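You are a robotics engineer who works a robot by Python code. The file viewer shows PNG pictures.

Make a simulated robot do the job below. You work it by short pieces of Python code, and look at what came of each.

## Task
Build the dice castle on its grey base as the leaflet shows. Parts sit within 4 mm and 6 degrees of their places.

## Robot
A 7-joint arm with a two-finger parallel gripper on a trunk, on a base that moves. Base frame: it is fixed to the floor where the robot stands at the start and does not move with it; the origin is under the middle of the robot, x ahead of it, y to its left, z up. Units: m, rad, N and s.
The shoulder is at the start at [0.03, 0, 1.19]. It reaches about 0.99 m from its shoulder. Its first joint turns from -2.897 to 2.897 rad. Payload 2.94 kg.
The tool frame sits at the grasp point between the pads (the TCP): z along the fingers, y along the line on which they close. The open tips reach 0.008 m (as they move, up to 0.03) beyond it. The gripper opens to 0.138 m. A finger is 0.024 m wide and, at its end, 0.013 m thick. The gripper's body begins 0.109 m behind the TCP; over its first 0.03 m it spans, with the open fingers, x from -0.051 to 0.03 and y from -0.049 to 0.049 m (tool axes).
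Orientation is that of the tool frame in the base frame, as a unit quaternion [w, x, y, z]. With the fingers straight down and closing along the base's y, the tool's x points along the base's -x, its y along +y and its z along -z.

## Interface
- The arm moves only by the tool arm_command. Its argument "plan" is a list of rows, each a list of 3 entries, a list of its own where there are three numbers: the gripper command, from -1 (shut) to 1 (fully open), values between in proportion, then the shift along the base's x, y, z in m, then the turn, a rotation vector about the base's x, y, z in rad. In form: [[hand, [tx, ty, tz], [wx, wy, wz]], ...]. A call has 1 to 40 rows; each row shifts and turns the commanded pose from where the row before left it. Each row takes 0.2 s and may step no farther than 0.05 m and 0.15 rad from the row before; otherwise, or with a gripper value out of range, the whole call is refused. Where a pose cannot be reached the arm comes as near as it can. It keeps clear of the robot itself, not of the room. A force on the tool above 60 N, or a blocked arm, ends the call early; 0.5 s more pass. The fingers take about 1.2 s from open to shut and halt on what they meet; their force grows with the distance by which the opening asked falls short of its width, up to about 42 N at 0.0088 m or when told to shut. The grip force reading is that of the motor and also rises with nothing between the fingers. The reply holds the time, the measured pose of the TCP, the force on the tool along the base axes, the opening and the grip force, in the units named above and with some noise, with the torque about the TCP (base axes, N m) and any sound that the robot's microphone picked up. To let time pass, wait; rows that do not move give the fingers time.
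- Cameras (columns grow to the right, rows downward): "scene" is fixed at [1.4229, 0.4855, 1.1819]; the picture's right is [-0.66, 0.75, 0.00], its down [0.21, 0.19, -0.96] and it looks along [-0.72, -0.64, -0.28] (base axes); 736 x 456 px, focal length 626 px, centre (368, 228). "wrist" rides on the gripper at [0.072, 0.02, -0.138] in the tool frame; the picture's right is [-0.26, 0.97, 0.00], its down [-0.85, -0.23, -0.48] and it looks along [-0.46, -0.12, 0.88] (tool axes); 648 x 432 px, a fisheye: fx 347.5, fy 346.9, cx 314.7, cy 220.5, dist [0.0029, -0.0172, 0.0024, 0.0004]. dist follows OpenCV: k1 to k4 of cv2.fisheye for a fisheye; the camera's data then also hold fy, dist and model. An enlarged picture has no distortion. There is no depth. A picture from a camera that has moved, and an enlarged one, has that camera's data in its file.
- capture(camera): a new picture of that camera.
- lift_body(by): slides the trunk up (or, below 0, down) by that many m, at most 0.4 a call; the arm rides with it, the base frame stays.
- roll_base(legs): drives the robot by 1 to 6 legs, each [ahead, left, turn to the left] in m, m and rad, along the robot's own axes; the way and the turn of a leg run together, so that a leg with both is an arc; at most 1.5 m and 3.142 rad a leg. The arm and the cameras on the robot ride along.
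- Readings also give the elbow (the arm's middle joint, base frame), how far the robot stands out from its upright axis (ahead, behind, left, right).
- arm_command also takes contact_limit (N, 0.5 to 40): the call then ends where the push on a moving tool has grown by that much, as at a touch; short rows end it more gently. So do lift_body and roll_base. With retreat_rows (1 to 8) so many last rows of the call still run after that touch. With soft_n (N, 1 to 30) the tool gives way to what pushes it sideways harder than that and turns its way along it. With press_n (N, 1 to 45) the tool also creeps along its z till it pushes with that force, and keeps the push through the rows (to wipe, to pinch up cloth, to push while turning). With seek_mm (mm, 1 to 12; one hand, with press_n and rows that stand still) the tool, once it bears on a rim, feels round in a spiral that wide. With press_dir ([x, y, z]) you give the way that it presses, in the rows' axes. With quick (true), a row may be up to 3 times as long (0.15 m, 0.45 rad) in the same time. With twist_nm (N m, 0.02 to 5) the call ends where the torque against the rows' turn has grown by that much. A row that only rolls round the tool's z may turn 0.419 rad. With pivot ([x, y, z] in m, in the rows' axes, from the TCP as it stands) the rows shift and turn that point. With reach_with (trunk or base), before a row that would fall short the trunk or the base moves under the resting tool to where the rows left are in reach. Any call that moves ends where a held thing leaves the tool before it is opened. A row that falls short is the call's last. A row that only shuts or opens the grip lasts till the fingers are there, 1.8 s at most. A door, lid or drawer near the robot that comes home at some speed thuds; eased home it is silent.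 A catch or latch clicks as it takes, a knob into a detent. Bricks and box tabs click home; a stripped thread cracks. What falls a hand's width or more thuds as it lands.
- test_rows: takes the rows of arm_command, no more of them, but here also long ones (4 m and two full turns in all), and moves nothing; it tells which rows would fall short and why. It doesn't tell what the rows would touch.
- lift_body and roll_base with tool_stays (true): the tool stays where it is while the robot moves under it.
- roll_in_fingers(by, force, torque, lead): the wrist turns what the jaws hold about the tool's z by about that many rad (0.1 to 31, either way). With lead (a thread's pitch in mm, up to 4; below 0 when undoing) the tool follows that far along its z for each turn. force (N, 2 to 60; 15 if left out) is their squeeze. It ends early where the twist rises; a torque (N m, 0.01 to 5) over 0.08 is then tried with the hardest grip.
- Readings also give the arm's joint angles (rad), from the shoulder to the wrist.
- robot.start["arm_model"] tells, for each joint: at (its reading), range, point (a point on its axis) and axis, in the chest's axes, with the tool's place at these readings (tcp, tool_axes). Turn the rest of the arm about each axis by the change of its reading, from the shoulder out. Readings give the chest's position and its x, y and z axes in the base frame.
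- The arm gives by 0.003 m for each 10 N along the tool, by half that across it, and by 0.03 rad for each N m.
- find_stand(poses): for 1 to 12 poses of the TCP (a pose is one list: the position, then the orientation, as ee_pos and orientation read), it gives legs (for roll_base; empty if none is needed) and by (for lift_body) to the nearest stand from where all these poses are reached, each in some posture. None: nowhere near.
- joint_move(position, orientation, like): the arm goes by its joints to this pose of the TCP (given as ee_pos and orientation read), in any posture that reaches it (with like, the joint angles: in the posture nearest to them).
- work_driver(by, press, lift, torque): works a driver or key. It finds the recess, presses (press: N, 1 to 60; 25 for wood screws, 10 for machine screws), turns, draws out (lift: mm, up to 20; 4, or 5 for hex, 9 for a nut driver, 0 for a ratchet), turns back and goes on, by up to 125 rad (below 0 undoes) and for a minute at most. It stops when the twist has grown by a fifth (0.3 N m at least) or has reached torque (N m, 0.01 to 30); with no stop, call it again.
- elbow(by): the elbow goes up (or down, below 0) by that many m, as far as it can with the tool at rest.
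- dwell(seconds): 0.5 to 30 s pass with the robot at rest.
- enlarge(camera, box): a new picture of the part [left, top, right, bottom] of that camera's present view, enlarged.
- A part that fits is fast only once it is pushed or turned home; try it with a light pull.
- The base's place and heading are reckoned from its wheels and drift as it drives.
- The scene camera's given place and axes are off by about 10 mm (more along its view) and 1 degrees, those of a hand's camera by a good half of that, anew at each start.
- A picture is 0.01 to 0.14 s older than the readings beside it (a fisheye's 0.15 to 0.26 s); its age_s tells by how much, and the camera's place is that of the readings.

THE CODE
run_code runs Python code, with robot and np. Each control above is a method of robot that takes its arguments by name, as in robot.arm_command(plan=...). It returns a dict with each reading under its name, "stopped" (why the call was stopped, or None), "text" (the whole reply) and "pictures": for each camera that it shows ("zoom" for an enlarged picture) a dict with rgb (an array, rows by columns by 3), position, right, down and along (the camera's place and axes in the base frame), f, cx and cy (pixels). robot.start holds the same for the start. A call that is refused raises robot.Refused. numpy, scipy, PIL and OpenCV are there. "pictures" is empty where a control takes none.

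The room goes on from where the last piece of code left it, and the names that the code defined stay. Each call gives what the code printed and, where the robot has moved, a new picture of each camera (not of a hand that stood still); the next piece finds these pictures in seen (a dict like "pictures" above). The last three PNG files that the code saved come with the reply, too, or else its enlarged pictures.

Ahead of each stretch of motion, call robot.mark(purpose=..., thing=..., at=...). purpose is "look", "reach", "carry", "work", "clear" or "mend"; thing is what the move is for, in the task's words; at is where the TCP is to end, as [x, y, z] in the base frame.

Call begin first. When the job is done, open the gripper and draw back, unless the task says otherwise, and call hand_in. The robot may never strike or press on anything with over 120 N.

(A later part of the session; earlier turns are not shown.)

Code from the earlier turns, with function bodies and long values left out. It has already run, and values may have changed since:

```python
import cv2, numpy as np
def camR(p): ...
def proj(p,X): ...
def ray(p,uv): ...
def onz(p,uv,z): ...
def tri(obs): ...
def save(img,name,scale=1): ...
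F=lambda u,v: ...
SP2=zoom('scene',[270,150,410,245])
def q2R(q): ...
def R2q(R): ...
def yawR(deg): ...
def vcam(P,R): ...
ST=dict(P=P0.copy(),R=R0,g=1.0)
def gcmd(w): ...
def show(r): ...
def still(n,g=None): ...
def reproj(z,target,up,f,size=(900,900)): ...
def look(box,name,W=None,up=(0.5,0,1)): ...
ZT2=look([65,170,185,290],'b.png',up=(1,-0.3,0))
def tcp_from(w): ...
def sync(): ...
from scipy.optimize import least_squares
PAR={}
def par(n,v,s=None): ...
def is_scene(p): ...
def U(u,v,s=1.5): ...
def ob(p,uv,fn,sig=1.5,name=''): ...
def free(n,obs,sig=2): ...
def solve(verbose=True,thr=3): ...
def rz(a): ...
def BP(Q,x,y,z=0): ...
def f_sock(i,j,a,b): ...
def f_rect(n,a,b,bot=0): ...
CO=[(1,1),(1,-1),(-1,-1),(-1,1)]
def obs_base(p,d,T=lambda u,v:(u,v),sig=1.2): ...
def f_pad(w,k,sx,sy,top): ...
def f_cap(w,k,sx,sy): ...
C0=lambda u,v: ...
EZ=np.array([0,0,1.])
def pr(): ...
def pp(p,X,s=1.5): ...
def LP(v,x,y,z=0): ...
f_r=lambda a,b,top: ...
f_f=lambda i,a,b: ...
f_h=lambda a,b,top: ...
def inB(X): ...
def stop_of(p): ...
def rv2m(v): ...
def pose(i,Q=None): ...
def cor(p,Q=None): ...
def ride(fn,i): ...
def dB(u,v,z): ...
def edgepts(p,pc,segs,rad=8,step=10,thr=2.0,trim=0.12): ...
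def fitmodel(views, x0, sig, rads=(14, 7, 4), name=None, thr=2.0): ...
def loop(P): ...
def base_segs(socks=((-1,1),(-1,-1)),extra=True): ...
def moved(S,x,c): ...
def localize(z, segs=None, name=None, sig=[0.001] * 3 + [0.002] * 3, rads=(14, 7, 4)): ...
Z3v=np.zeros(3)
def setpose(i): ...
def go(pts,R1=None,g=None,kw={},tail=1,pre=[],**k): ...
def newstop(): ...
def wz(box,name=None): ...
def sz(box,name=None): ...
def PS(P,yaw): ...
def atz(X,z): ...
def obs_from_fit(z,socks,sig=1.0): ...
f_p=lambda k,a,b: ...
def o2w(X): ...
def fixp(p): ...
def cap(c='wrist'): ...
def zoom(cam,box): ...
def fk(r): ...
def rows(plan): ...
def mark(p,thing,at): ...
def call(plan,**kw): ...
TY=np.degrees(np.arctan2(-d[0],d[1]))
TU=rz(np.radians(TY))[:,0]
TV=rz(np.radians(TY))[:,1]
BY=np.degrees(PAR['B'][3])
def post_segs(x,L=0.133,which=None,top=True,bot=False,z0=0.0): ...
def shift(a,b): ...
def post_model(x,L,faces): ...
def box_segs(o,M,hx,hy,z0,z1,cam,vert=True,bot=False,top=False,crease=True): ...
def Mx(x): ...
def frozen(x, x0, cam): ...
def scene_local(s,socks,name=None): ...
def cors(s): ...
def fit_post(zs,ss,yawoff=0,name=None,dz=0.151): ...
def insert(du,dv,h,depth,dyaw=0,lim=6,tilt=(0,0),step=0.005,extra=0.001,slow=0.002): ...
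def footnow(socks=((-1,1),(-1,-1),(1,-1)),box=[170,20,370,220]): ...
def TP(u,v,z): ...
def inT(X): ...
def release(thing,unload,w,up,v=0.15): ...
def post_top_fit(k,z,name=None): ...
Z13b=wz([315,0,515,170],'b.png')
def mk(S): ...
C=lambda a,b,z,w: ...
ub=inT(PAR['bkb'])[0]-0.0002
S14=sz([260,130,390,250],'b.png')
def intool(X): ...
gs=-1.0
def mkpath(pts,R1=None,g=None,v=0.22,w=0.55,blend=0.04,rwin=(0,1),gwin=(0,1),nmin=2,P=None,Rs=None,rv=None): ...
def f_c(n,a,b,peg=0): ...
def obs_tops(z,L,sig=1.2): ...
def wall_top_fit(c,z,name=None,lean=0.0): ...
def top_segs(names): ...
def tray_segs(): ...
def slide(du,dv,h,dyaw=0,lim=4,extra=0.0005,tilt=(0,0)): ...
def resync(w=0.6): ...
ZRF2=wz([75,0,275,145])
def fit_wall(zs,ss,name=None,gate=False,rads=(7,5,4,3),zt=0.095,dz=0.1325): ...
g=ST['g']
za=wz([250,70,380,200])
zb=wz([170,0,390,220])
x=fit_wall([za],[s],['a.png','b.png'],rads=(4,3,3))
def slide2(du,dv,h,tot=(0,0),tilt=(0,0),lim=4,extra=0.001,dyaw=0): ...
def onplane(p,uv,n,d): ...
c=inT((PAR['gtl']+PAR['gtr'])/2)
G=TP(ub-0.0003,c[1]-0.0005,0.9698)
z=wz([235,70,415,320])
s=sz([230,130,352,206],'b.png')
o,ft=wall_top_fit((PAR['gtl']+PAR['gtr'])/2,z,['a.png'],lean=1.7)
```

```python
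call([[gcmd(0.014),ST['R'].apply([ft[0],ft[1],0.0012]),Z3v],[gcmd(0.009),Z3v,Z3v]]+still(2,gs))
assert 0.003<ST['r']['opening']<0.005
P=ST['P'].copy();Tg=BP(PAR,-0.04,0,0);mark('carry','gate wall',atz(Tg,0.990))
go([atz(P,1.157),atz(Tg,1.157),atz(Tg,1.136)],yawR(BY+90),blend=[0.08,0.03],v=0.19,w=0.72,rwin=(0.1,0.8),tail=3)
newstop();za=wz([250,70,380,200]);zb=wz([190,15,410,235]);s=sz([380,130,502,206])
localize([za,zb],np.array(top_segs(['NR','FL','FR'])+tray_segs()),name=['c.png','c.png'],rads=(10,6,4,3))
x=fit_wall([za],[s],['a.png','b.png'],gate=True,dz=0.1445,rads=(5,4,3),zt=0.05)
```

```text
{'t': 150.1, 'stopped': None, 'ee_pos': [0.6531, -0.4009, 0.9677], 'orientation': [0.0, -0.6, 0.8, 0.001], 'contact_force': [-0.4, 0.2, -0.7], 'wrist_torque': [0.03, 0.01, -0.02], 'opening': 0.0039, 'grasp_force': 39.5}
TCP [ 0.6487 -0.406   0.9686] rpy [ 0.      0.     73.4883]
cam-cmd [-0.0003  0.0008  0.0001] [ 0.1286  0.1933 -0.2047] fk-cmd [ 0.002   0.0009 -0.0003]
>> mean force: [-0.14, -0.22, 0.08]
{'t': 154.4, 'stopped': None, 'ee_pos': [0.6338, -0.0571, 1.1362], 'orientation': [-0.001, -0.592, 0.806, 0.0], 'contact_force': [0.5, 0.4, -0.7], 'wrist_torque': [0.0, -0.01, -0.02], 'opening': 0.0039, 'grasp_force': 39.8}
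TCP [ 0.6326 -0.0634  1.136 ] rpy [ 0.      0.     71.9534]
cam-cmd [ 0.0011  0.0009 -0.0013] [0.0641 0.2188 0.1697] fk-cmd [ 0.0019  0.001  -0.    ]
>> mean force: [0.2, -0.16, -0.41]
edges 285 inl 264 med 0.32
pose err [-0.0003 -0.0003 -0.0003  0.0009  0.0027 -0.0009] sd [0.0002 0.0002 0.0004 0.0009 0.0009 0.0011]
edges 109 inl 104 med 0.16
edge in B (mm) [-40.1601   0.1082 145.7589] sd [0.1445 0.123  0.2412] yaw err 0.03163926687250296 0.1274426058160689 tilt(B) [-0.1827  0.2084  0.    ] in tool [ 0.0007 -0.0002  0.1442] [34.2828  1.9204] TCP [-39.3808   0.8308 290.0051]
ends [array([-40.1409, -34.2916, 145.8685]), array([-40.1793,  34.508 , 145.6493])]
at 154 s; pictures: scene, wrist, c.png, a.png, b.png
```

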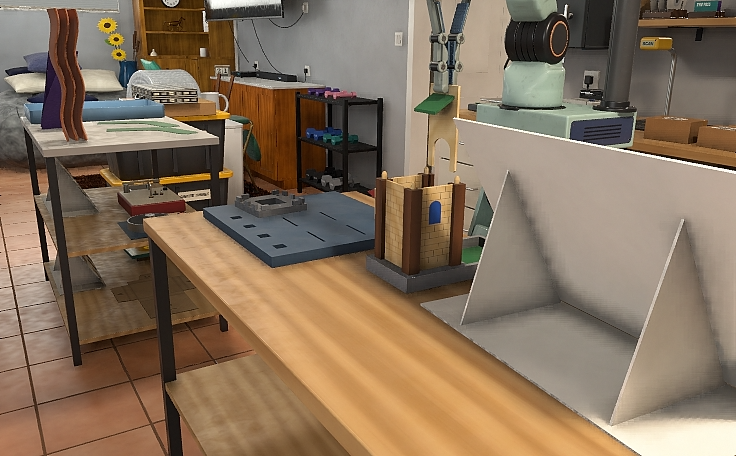

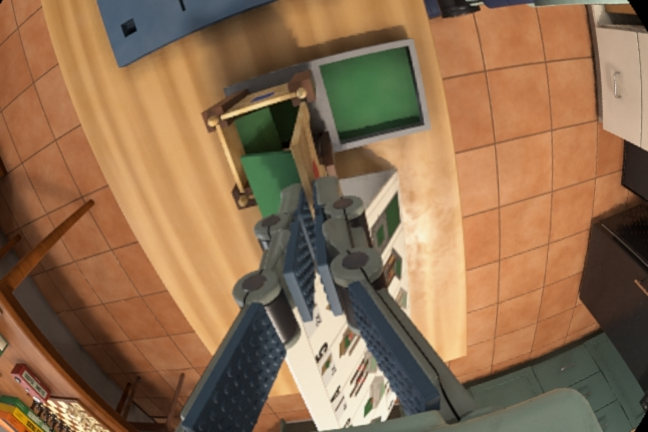

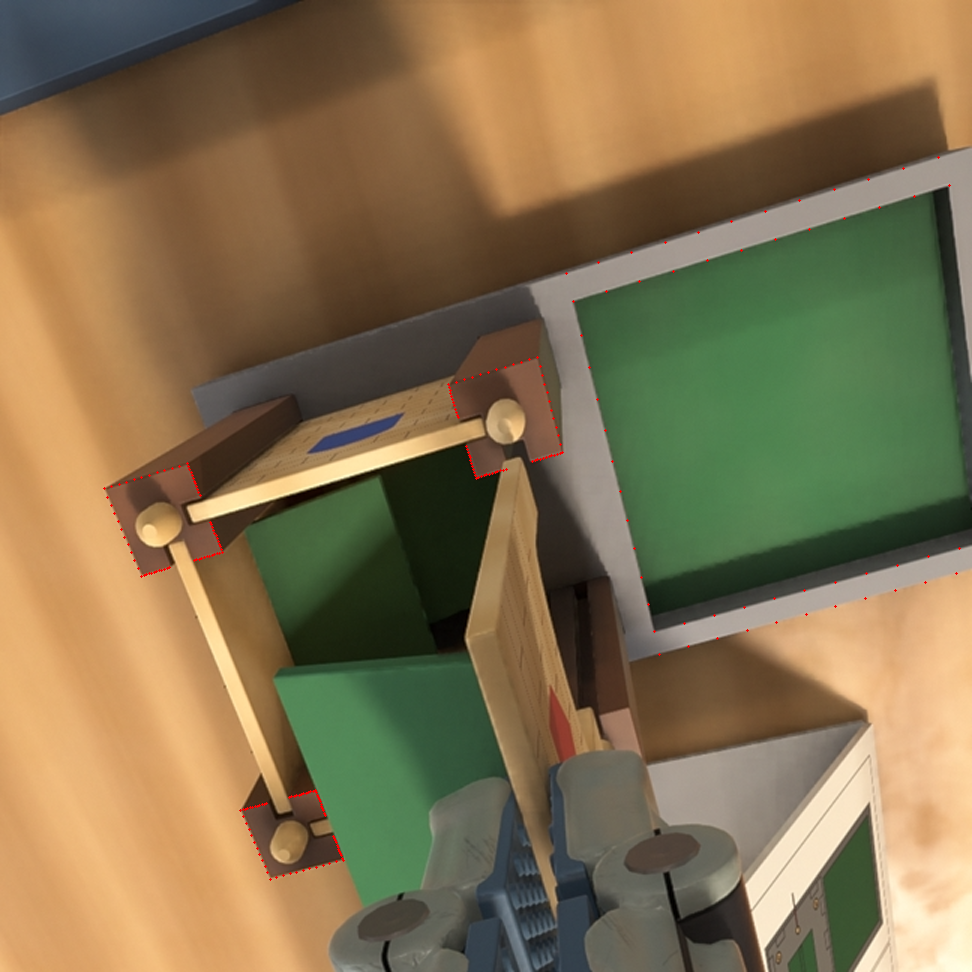

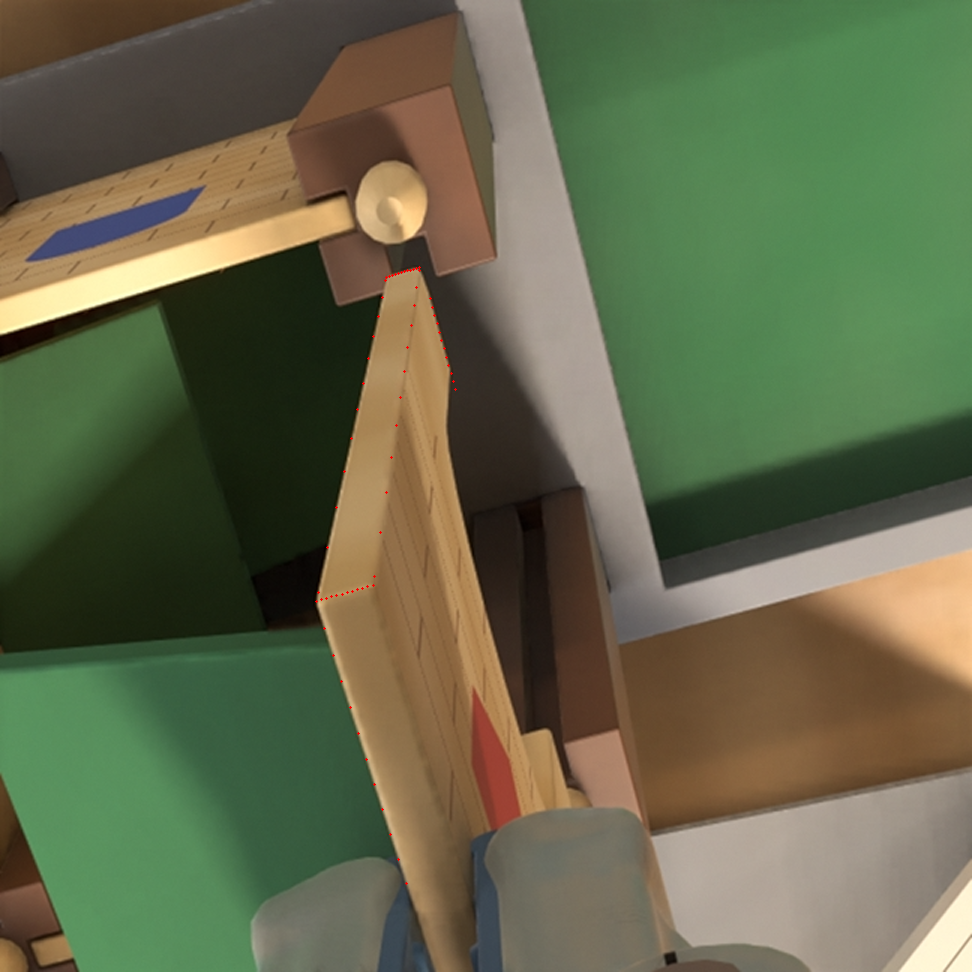

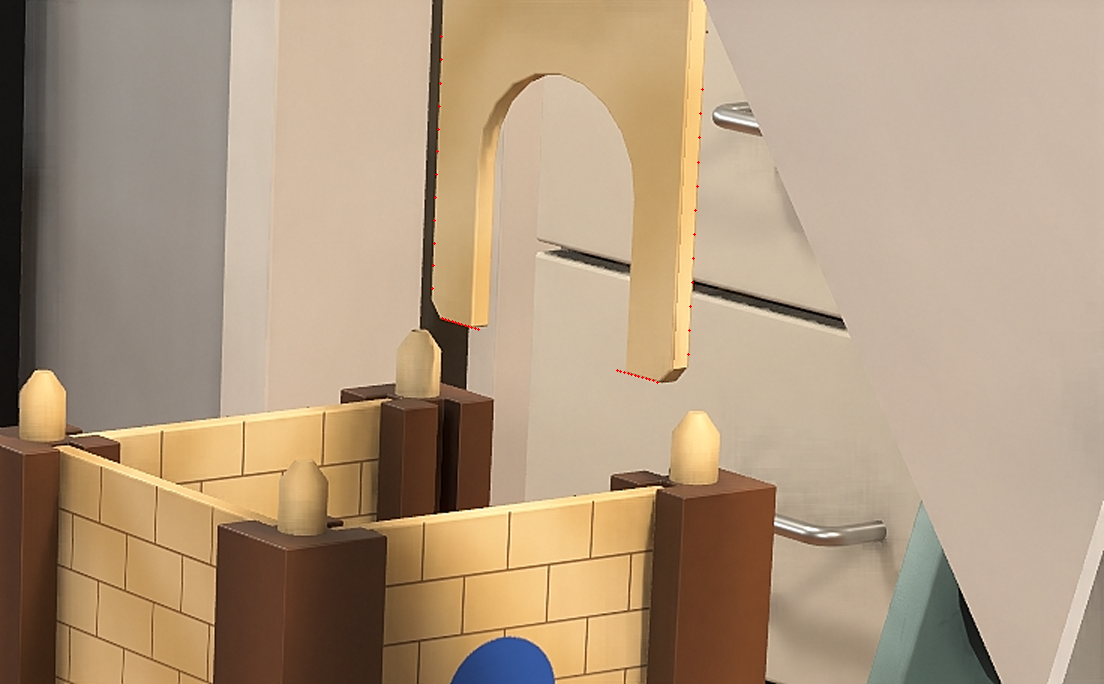

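```python
e=inB(x);slide(0.0001,-0.0001,e[2],extra=0.001)
newstop();z=wz([100,10,450,290]);localize(z,np.array(top_segs(['NR','FR'])+tray_segs()),name=['a.png'],rads=(10,6,4,3));print(inB(pose(ST['i'])[0]));s=sz([350,150,490,300],'b.png')
```

```text
{'t': 162.0, 'stopped': None, 'ee_pos': [0.6314, -0.0581, 0.9901], 'orientation': [0.0, -0.592, 0.806, 0.001], 'contact_force': [-0.9, -1.0, 2.5], 'wrist_torque': [0.0, -0.01, 0.02], 'opening': 0.0039, 'grasp_force': 39.5}
TCP [ 0.6326 -0.0635  0.9892] rpy [ 0.      0.     71.9534]
cam-cmd [-0.0005  0.0004  0.0007] [0.0673 0.0698 0.1602] fk-cmd [0.0017 0.     0.001 ]
>> mean force: [0.04, -0.74, 2.69]
edges 142 inl 139 med 0.22
pose err [ 0.0002 -0.0002 -0.0001  0.0007  0.0017 -0.0002] sd [0.0002 0.0002 0.0004 0.0013 0.0016 0.0015]
[-0.0402  0.      0.1454]
at 162 s; pictures: scene, wrist, a.png, b.png
```

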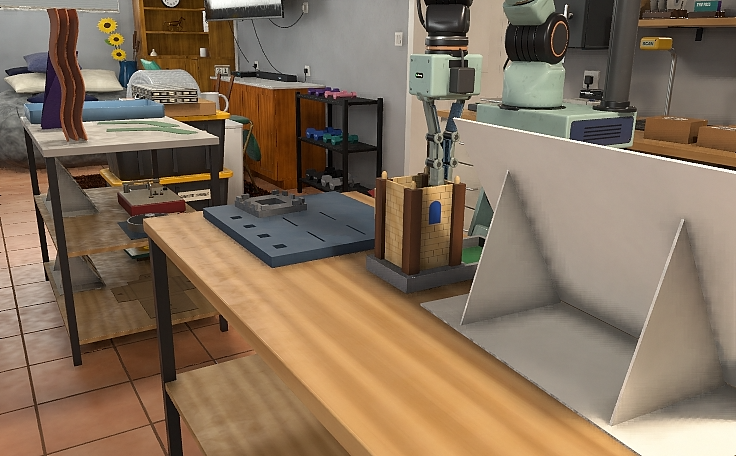

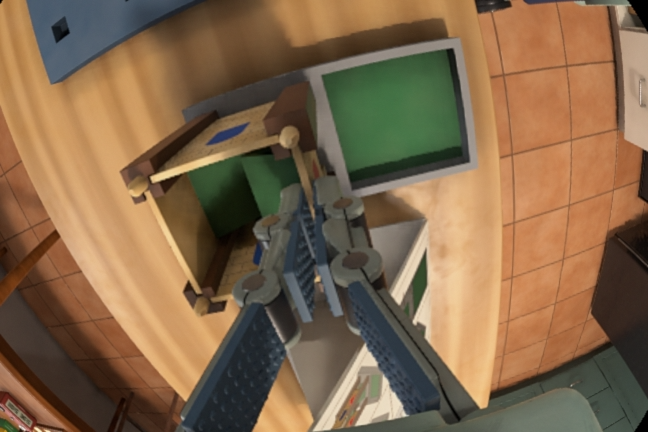

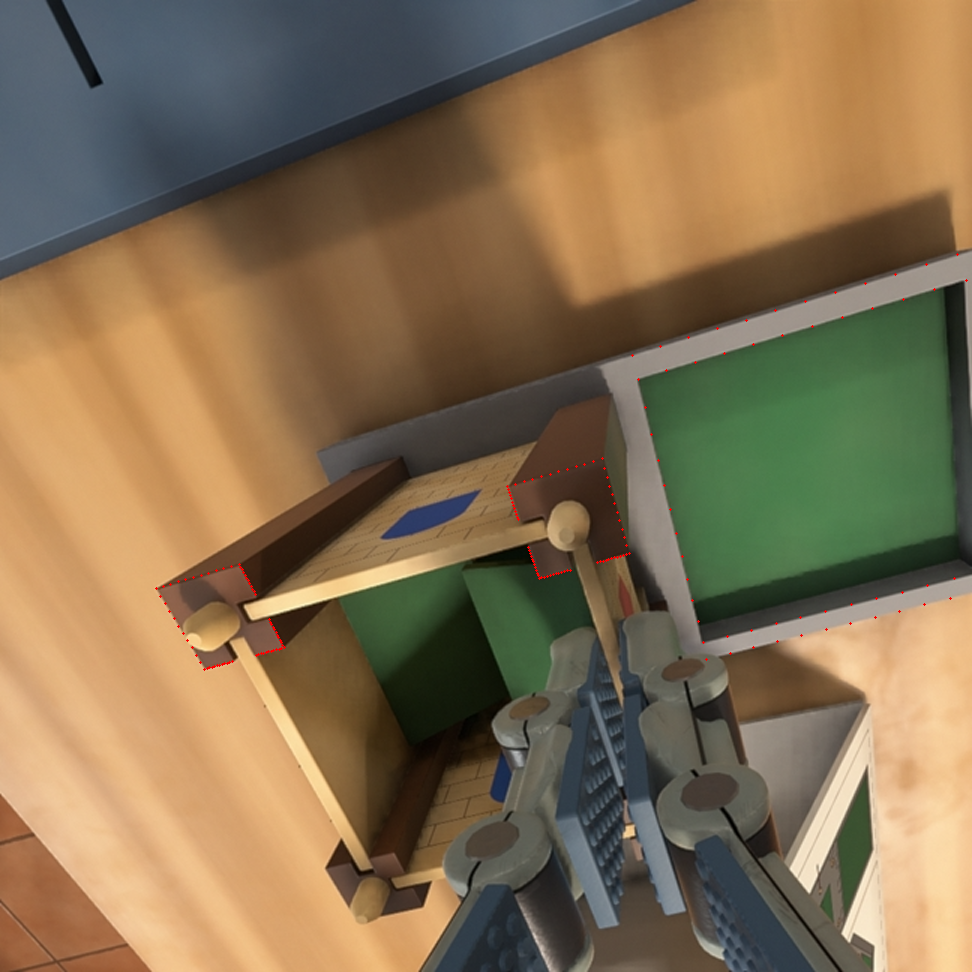

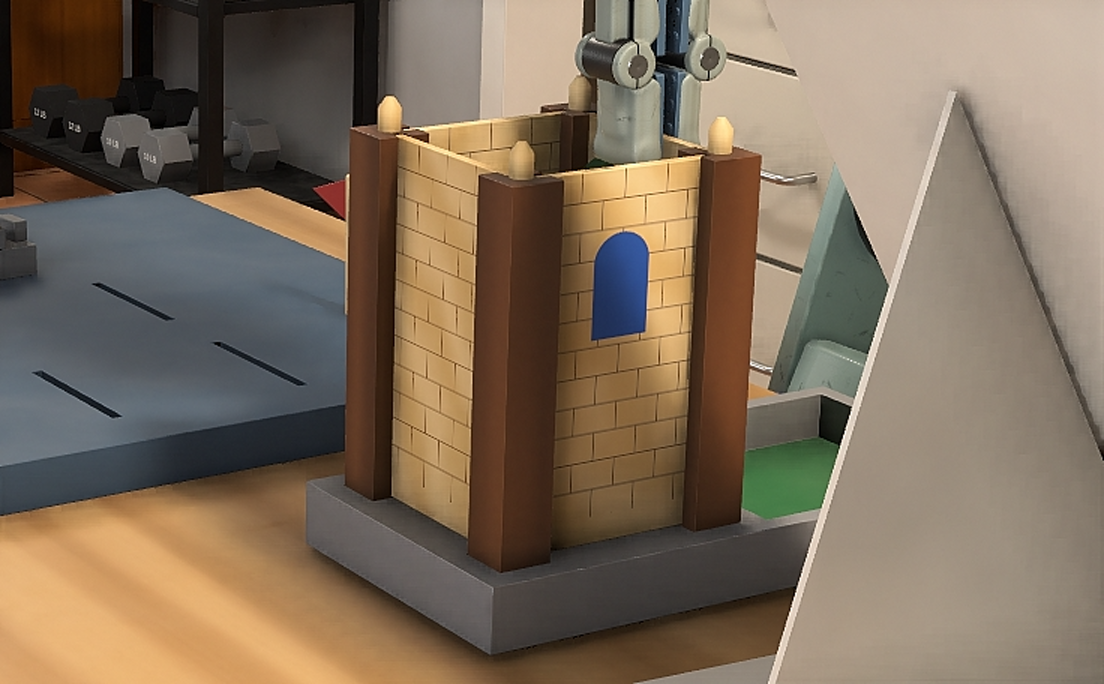

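```python
def circ(c,M,r,n=10): return loop([c+M@[r*np.cos(a),r*np.sin(a),0] for a in np.arange(n)*2*np.pi/n])
def roof_local(outer=True):
    I=np.eye(3);h=PAR['fd'][2];o=PAR['fd'][3];S=loop([np.array([a*h,b*h,0]) for a,b in CO])
    for a,b in CO: S+=circ(np.array([a*.04,b*.04,0]),I,0.0047,8)
    if outer: S+=[(np.array([-0.022,b*o,0]),np.array([0.022,b*o,0])) for b in(1,-1)]
    return np.array(S)
def fit_roof(zs,x0,sig,name=None,rads=(10,6,4,3),extra=[]):
    L=roof_local();V=[(z,cor(z),lambda x:L@Mx(x).T+x[:3]) for z in zs]+extra
    return fitmodel(V,x0,sig,name=name,rads=rads)
print(PAR['RF'],PAR['fd'])
for zz in (Z13b,ZRF2):
    xr,sd=fit_roof([zz],np.r_[PAR['RF'],0,0],[0.002,0.002,0.0007,0.01,0.002,0.002]);print(xr,sd)
release('gate wall',0.001,0.024,0.04)
newstop();resync(1.0)
RY=np.degrees(PAR['RF'][3]);G=atz((PAR['RF'][:3]+xr[:3])/2,0.8615);mark('reach','battlement roof',G)
go([atz(ST['P'],1.04),TP(0.66,-0.08,1.04),atz(G,0.93),G],yawR(RY+90),gcmd(0.130),blend=[0.01,0.08,0.035],v=0.22,rwin=(0.03,0.8),gwin=(0.25,0.75),tail=3)
newstop();z=wz([160,60,480,350]);s=sz([215,160,337,236],'b.png')
xr,sd=fit_roof([z],xr,[0.002,0.002,0.0007,0.01,0.002,0.002],['a.png']);print(xr,intool(xr)*1000,np.degrees(xr[3]))
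```

```text
[ 0.6079 -0.511   0.8536 -0.2137] [0.0399 0.0399 0.0258 0.0557]
edges 203 inl 182 med 0.44
[ 0.6093 -0.5123  0.8535 -0.2133  0.     -0.0003] [0.0001 0.0001 0.0003 0.0016 0.0019 0.0019]
edges 204 inl 184 med 0.54
[ 0.6082 -0.5114  0.854  -0.2129 -0.0001  0.0002] [0.0001 0.0001 0.0003 0.0015 0.0019 0.0018]
{'t': 163.6, 'stopped': None, 'ee_pos': [0.6327, -0.0594, 1.0331], 'orientation': [0.001, -0.592, 0.806, 0.0], 'contact_force': [0.0, 0.1, -0.3], 'wrist_torque': [-0.01, -0.01, 0.02], 'opening': 0.0241, 'grasp_force': 0.1}
TCP [ 0.6326 -0.0635  1.0302] rpy [ 0.      0.     71.9534]
cam-cmd [0.0004 0.0006 0.0006] [ 0.1311 -0.0098  0.2378] fk-cmd [ 0.0019 -0.0002  0.0014]
{'t': 167.7, 'stopped': None, 'ee_pos': [0.6144, -0.5052, 0.8601], 'orientation': [-0.001, -0.63, 0.776, 0.0], 'contact_force': [-0.2, -0.9, -0.6], 'wrist_torque': [0.0, -0.01, -0.01], 'opening': 0.1301, 'grasp_force': 0.0}
TCP [ 0.6081 -0.5112  0.8615] rpy [ 0.      0.     77.7559]
cam-cmd [ 0.0012 -0.0001 -0.0012] [-0.0748  0.0108 -0.0877] fk-cmd [ 0.0023  0.0006 -0.0015]
>> mean force: [0.18, -0.06, -0.4]
edges 200 inl 188 med 0.44
[ 0.6081 -0.5121  0.8541 -0.2136  0.0003 -0.    ] [0.9253 0.3731 6.8068] -12.23655531040352
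at 168 s; pictures: scene, wrist, b.png, a.png
```

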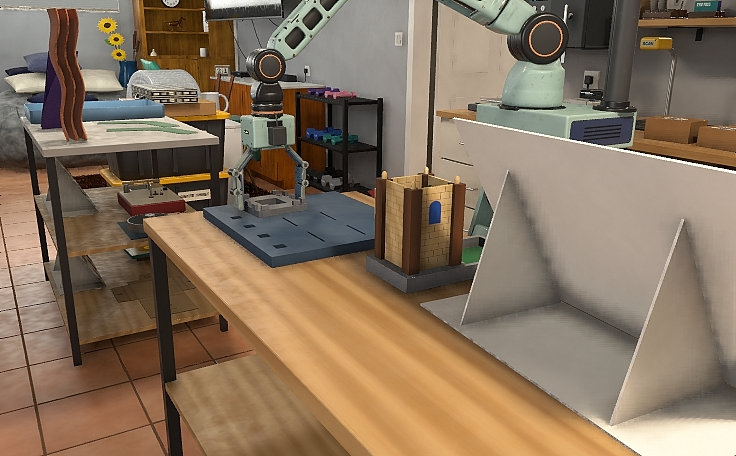

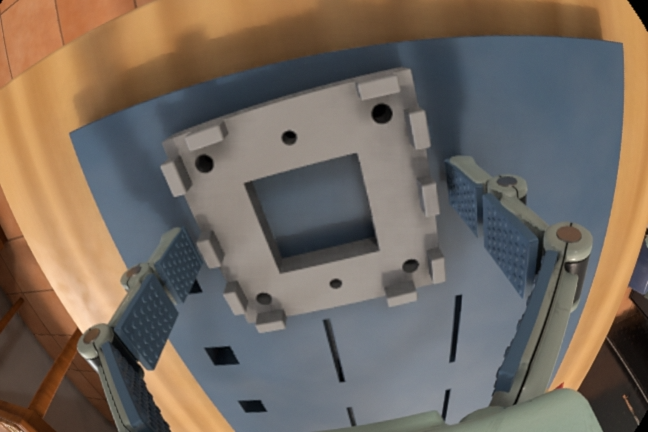

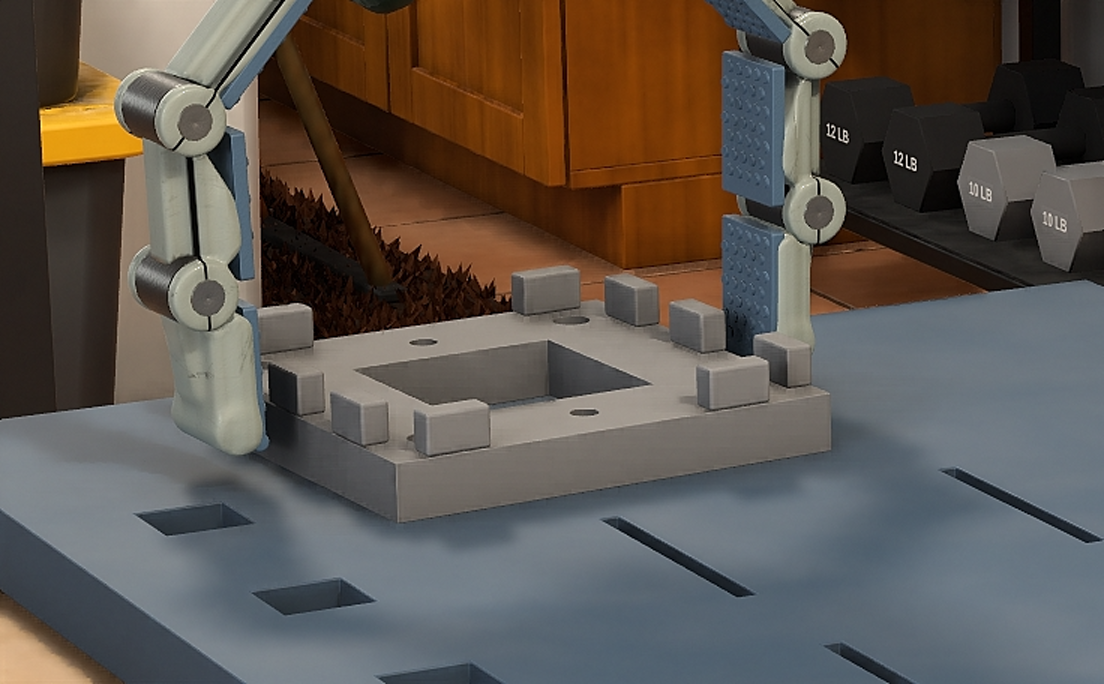

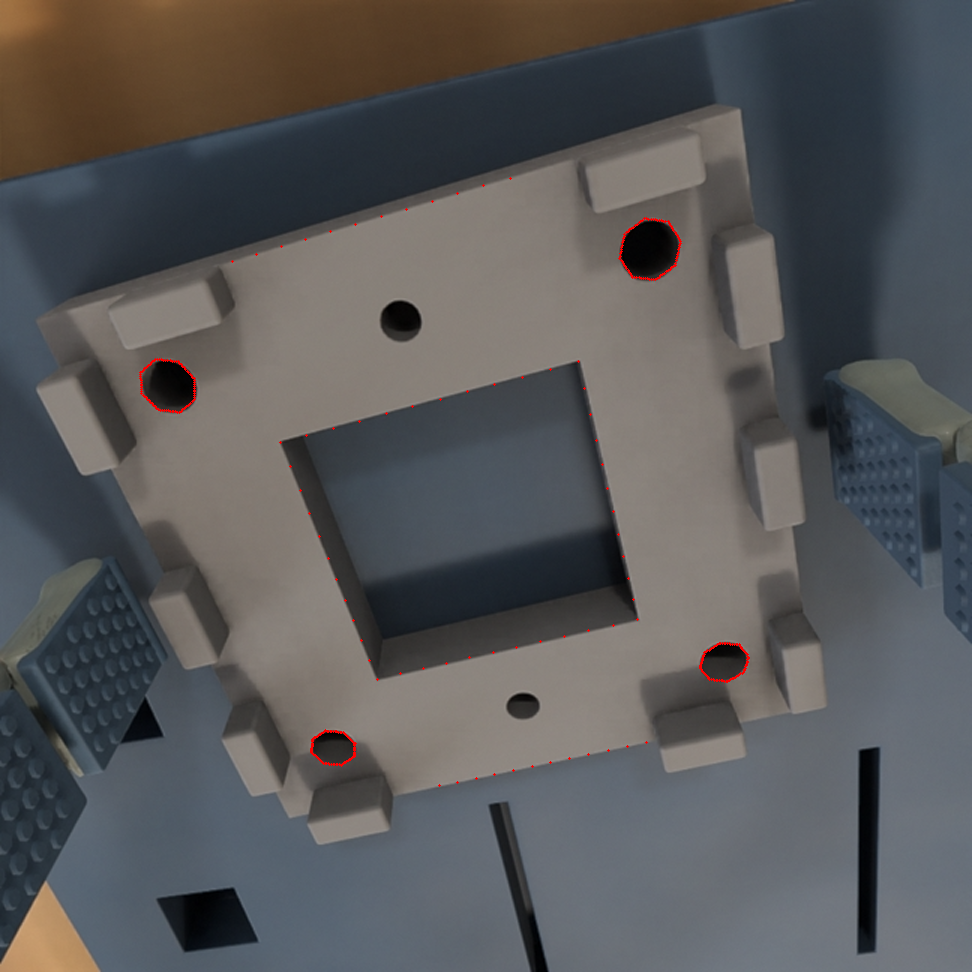

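```python
o=intool(xr)
call([[gcmd(0.118),ST['R'].apply([o[0],o[1],0]),Z3v]]+still(2,gcmd(0.104)))
assert 0.108<ST['r']['opening']<0.114
P=ST['P'].copy();Tg=BP(PAR,-0.0003,-0.0004,0);mark('carry','battlement roof',atz(Tg,0.996));t=inT(P)
go([atz(P,0.95),TP(0.68,-0.04,1.045),atz(Tg,1.045),atz(Tg,1.014)],yawR(BY+90),blend=[0.05,0.06,0.03],v=0.19,rwin=(0.1,0.8),tail=3)
newstop();z=wz([160,30,480,350],'a.png');s=sz([360,130,482,206],'b.png')
```

```text
{'t': 168.9, 'stopped': None, 'ee_pos': [0.6113, -0.5078, 0.8604], 'orientation': [0.0, -0.63, 0.776, 0.0], 'contact_force': [0.8, -0.5, 0.2], 'wrist_torque': [0.01, -0.06, 0.0], 'opening': 0.1124, 'grasp_force': 33.0}
TCP [ 0.6075 -0.512   0.8615] rpy [ 0.      0.     77.7559]
cam-cmd [ 0.002  -0.0006 -0.0011] [-0.1494  0.0315 -0.0328] fk-cmd [ 0.0026 -0.     -0.0006]
>> mean force: [-0.03, -0.14, 0.5]
{'t': 173.6, 'stopped': None, 'ee_pos': [0.6728, -0.0715, 1.0139], 'orientation': [0.0, -0.59, 0.808, 0.001], 'contact_force': [-0.3, 0.1, -1.1], 'wrist_torque': [-0.02, 0.04, -0.02], 'opening': 0.1124, 'grasp_force': 33.0}
TCP [ 0.6702 -0.076   1.014 ] rpy [ 0.      0.     71.9534]
cam-cmd [ 0.0024 -0.0001  0.0004] [ 0.1062 -0.0333 -0.1526] fk-cmd [ 0.0032  0.0002 -0.0007]
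>> mean force: [0.19, 0.12, -1.34]
at 174 s; pictures: scene, wrist, a.png, b.png
```

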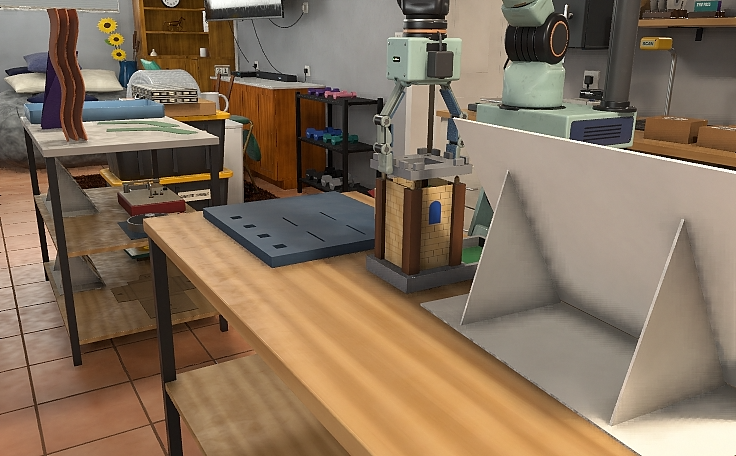

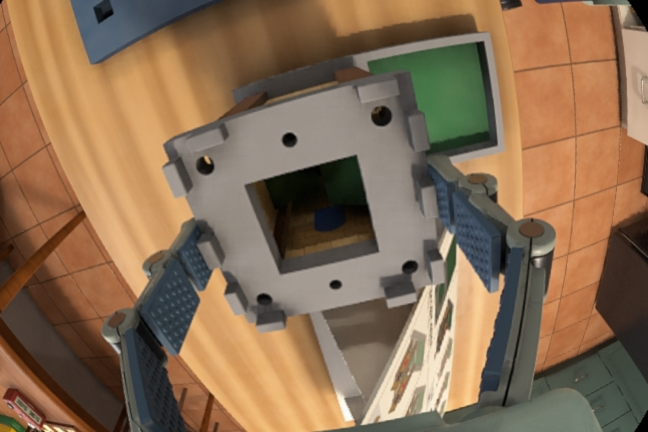

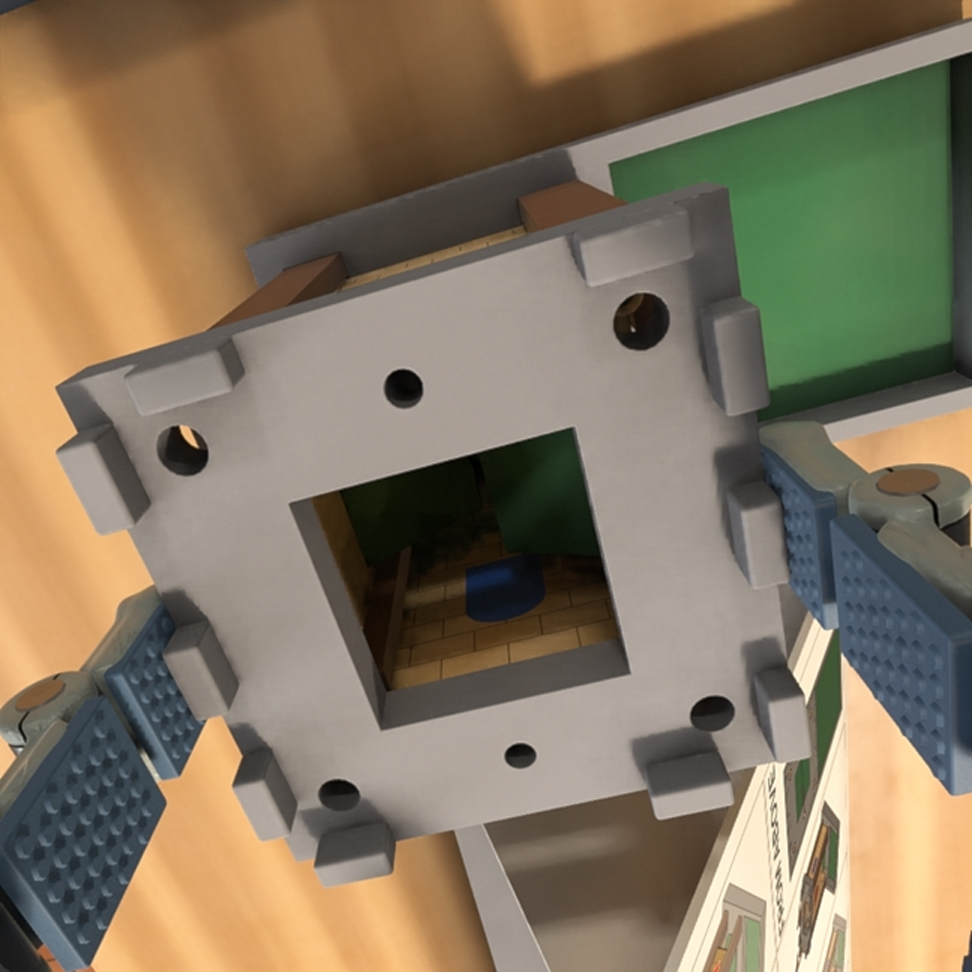

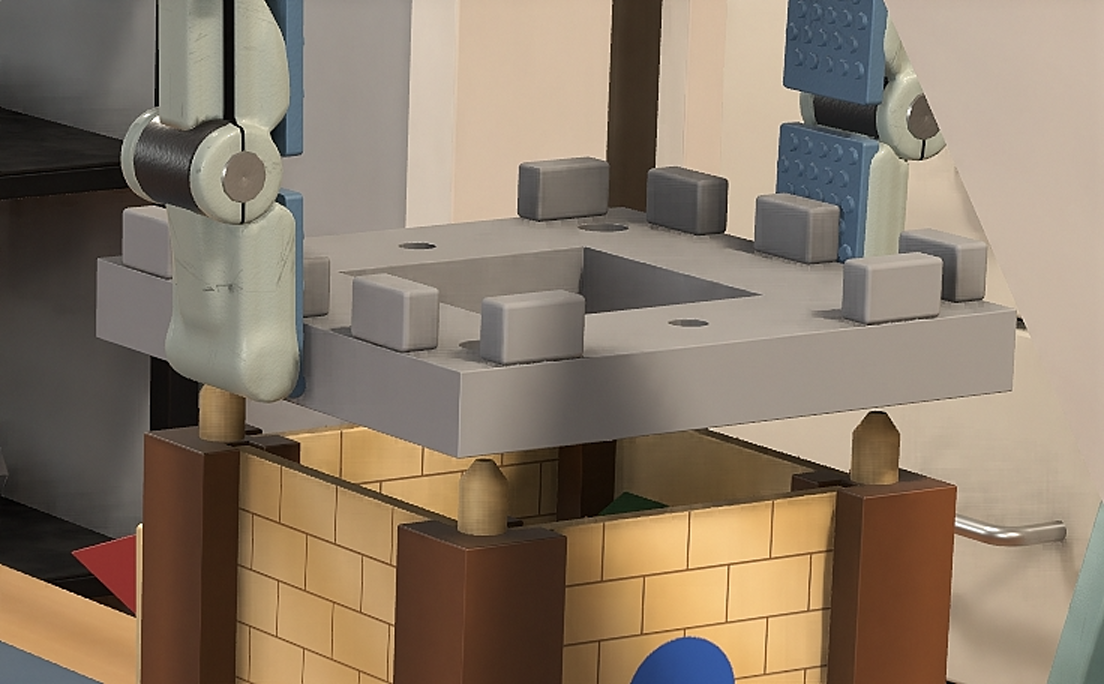

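```python
zb=wz([225,20,510,170]);o=PAR['out'];t=PAR['btr']
SG=np.array([(BP(PAR,o[0],-o[2]),BP(PAR,-0.06,-o[2])),(BP(PAR,-0.06,-o[2]),BP(PAR,o[1],-o[2])),(BP(PAR,o[1],-o[2]),BP(PAR,o[1],o[2])),(BP(PAR,o[1],o[2]),BP(PAR,-0.135,o[2])),(BP(PAR,t[0],-t[2]),BP(PAR,t[1],-t[2])),(BP(PAR,t[1],-t[2]),BP(PAR,t[1],t[2])),(BP(PAR,o[0],-o[2]),BP(PAR,o[0],-0.048)),(BP(PAR,t[0],-t[2]),BP(PAR,t[0],-0.044))])
localize(zb,SG,name=['c.png'],rads=(8,5,4,3))
P,M=pose(ST['i']);x0=np.r_[P+M@[0,0,0.0068],np.arctan2(M[1,0],M[0,0])+np.pi/2,0,0]
xr,sd=fit_roof([z],x0,[0.002,0.002,0.001,0.01,0.003,0.003],['a.png']);print('wrist',inB(xr)*1000,np.degrees(xr[3])-BY,np.degrees(xr[4:6]))
pc=cor(s);pts=[((1,1,0),(462,372)),((1,1,-1),(459,457)),((-1,1,0),(1016,311)),((-1,1,-1),(1012,390)),((1,-1,0),(97,258)),((1,-1,-1),(97,337))]
def res(x): return np.r_[np.concatenate([proj(pc,x[:3]+Mx(x)@[a*.056,b*.056,c*x[6]])-U(*uv) for (a,b,c),uv in pts]),(x[:6]-xr)/[0.001,0.001,0.001,0.01,0.01,0.01]]
so=least_squares(res,np.r_[xr,0.014]);xs=so.x;print('scene',inB(xs)*1000,np.degrees(xs[3])-BY,np.degrees(xs[4:6]),xs[6],np.abs(so.fun).max())
```

```text
edges 150 inl 122 med 0.43
pose err [-0.0016  0.0004 -0.0009 -0.0003  0.0005  0.0023] sd [0.0005 0.0004 0.0007 0.0018 0.0018 0.0015]
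edges 195 inl 185 med 0.4
wrist [  0.3847   0.2508 161.7793] -0.004832837211118601 [0.1028 0.0015]
scene [  0.2228   0.0363 160.5303] 0.004944903878932649 [ 0.0986 -0.0086] 0.01366257444144781 1.2489656088008338
at 174 s; pictures: c.png, a.png
```

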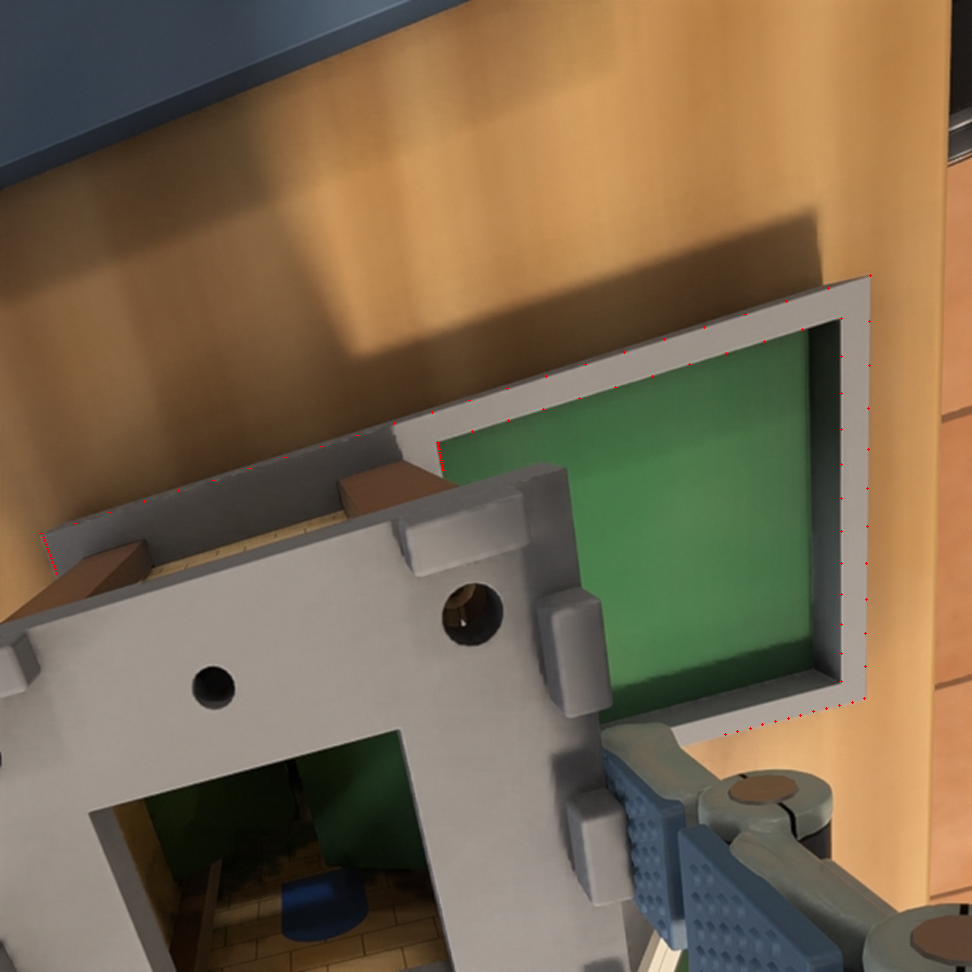

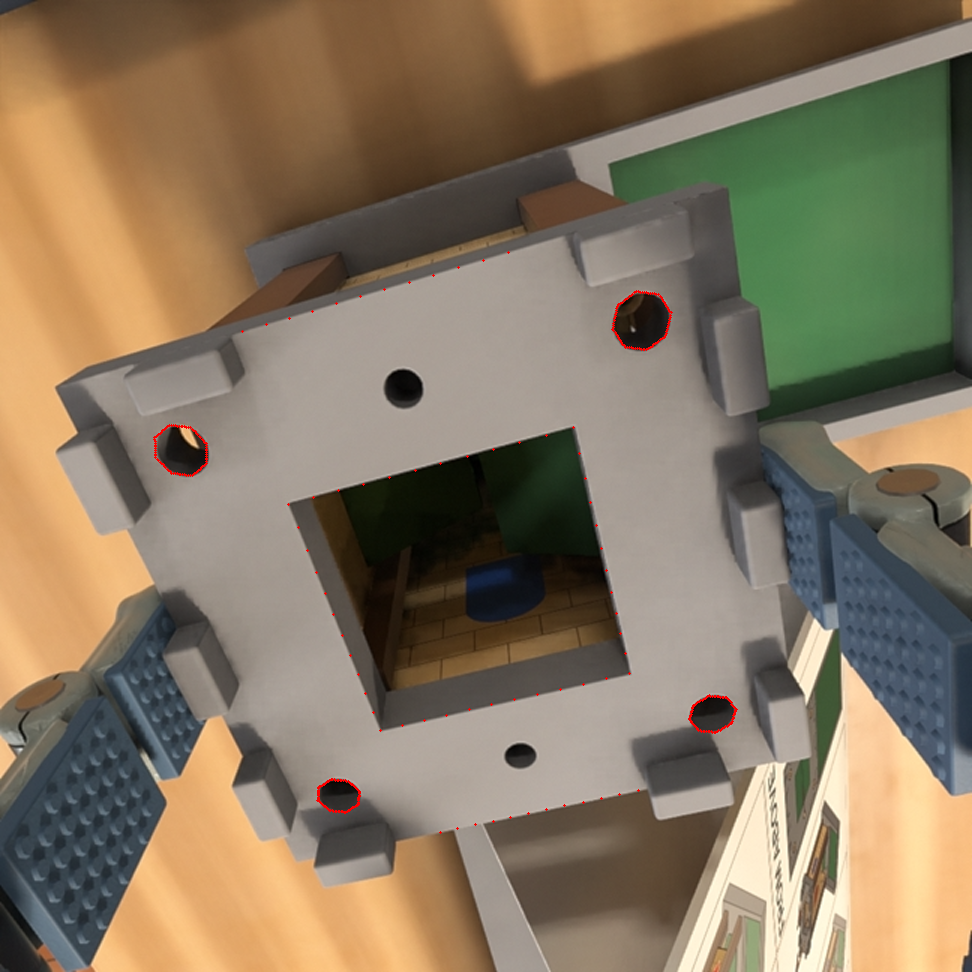

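```python
insert(-0.0003,-0.0002,0.0052,0.0116,extra=0.0025,lim=8,step=0.003)
newstop();z=wz([160,30,480,350],'a.png');s=sz([360,130,482,206],'b.png')
```

```text
{'t': 176.2, 'stopped': None, 'ee_pos': [0.6703, -0.0696, 0.9972], 'orientation': [0.0, -0.59, 0.807, -0.001], 'contact_force': [1.4, -0.4, 3.4], 'wrist_torque': [-0.1, 0.06, -0.01], 'opening': 0.1124, 'grasp_force': 32.7}
TCP [ 0.6698 -0.0761  0.9947] rpy [ 0.      0.     71.9534]
cam-cmd [-0.      0.0012  0.0024] [ 0.0035  0.0081 -0.0631] fk-cmd [0.0026 0.0004 0.0029]
>> mean force: [0.61, -0.63, 3.21]
at 176 s; pictures: scene, wrist, a.png, b.png
```

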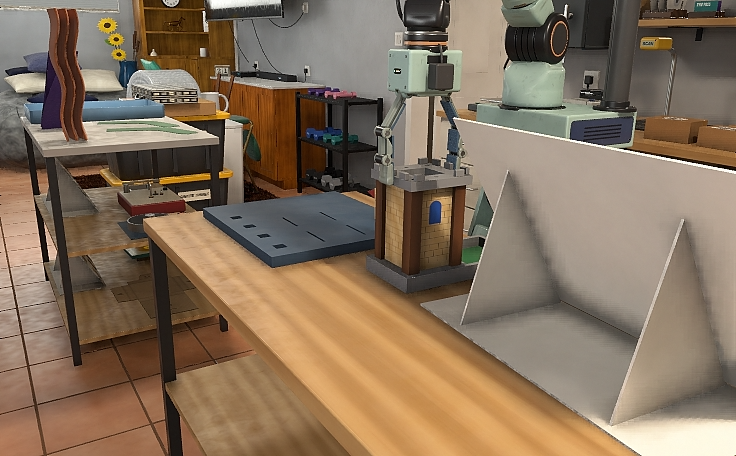

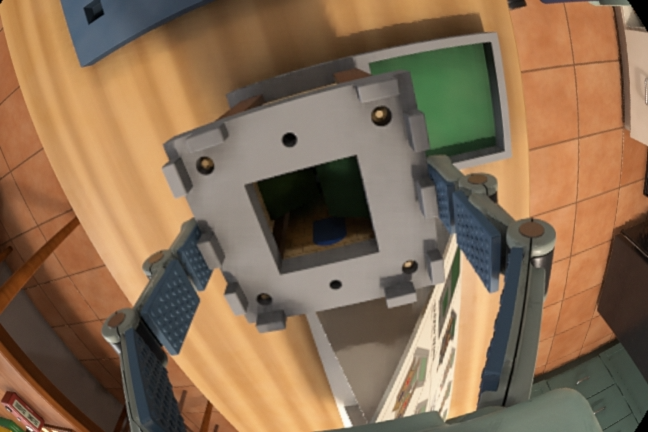

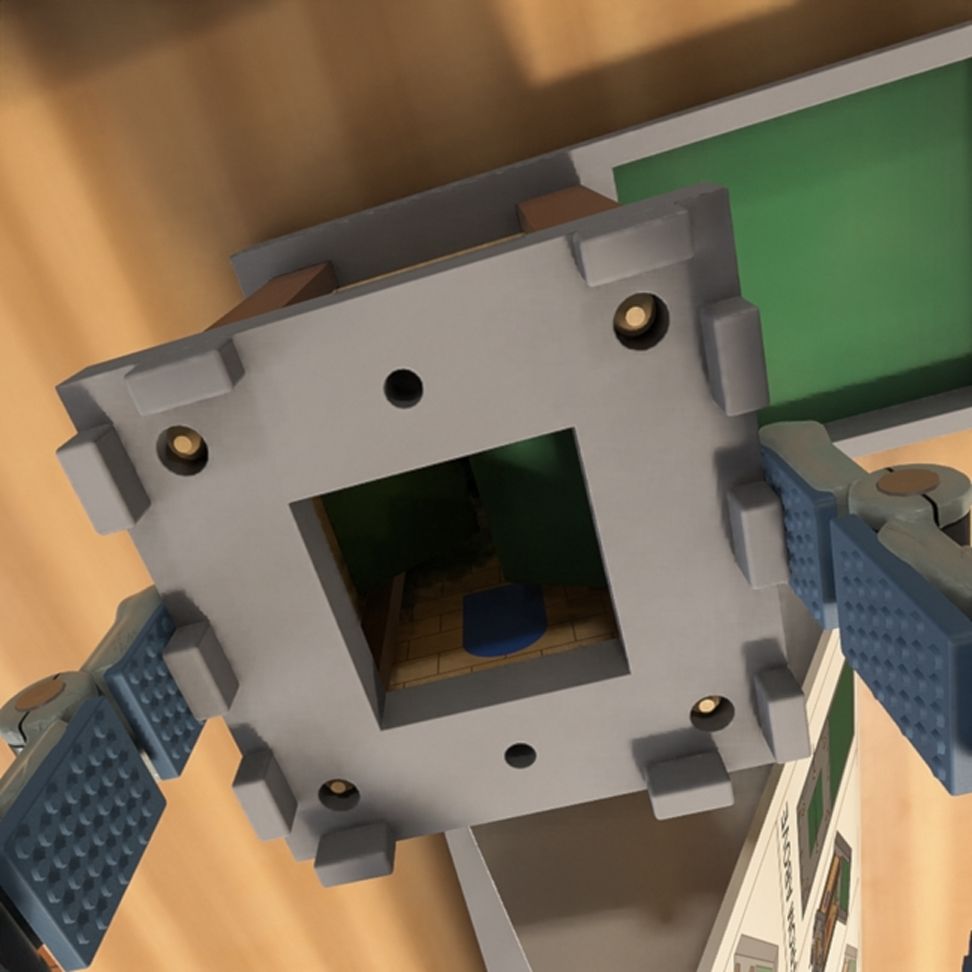

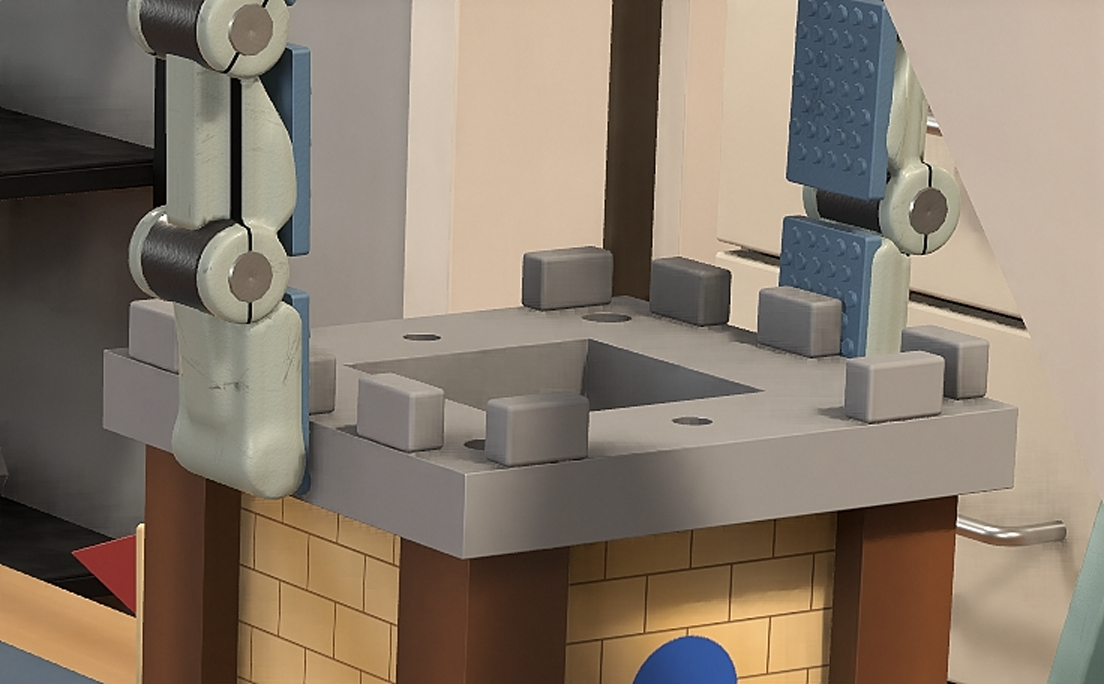

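```python
for n,a,b in [('f1p',(877,349),(456,664)),('f2p',(750,299),(721,731))]:
    X,e=tri([(cor(SP2),U(*a)),(cor(ZT2),b)]);d=inT(X)-inT(PAR[n[:2]+'t']);print(n,d,np.degrees(np.arctan2(d[0],-d[1])),e)
for n in ('f1t','f1b','f2t','f2b'): print(n,inT(PAR[n]))
release('battlement roof',0.0015,0.130,0.04)
newstop();resync(0.7)
G=PAR['f1t']+0.013*EZ+0.0002*TV;mark('reach','first flag',G)
go([atz(ST['P'],1.05),atz(G,1.04),G],yawR(TY+90),gcmd(0.024),blend=[0.01,0.06],v=0.2,rwin=(0.03,0.8),gwin=(0.15,0.75),tail=3)
newstop();ZG1=wz([255,120,365,230],'a.png');SG1=sz([330,170,452,246],'b.png');SR=sz([360,130,482,206],'c.png')
print(pp(ZG1,PAR['f1t']),pp(ZG1,PAR['f1b']))
```

```text
f1p [ 0.0004 -0.0318 -0.013 ] 0.7489594943290646 [array([-0.4, -0.6]), array([-1.5,  1.4])]
f2p [ 0.0002 -0.032  -0.0127] 0.34861519068384045 [array([-0. , -0.3]), array([-0.6,  0.7])]
f1t [ 0.5776 -0.0751  0.9009]
f1b [ 0.5776 -0.0737  0.839 ]
f2t [ 0.5775 -0.1398  0.9009]
f2b [ 0.5774 -0.1384  0.839 ]
{'t': 177.9, 'stopped': None, 'ee_pos': [0.671, -0.0717, 1.0359], 'orientation': [0.0, -0.59, 0.807, -0.001], 'contact_force': [0.0, -0.2, 0.5], 'wrist_torque': [0.01, 0.01, 0.01], 'opening': 0.1297, 'grasp_force': 0.2}
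TCP [ 0.6698 -0.0761  1.0362] rpy [ 0.      0.     71.9534]
cam-cmd [ 0.0007 -0.0004 -0.0002] [-0.1068 -0.1639 -0.0458] fk-cmd [ 0.0024  0.0004 -0.0002]
{'t': 180.7, 'stopped': None, 'ee_pos': [0.5353, -0.2322, 0.9133], 'orientation': [-0.002, -0.6, 0.8, 0.001], 'contact_force': [-0.2, -0.1, -0.3], 'wrist_torque': [0.02, 0.0, 0.01], 'opening': 0.0241, 'grasp_force': 0.1}
TCP [ 0.5325 -0.2359  0.9139] rpy [ 0.      0.     73.4883]
cam-cmd [-0.      0.     -0.0017] [-0.0153  0.3038 -0.2793] fk-cmd [ 0.0021  0.0001 -0.0009]
>> mean force: [-0.2, -0.22, -0.56]
[528.7 842.9] [534.  478.2]
at 181 s; pictures: scene, wrist, a.png, b.png, c.png
```

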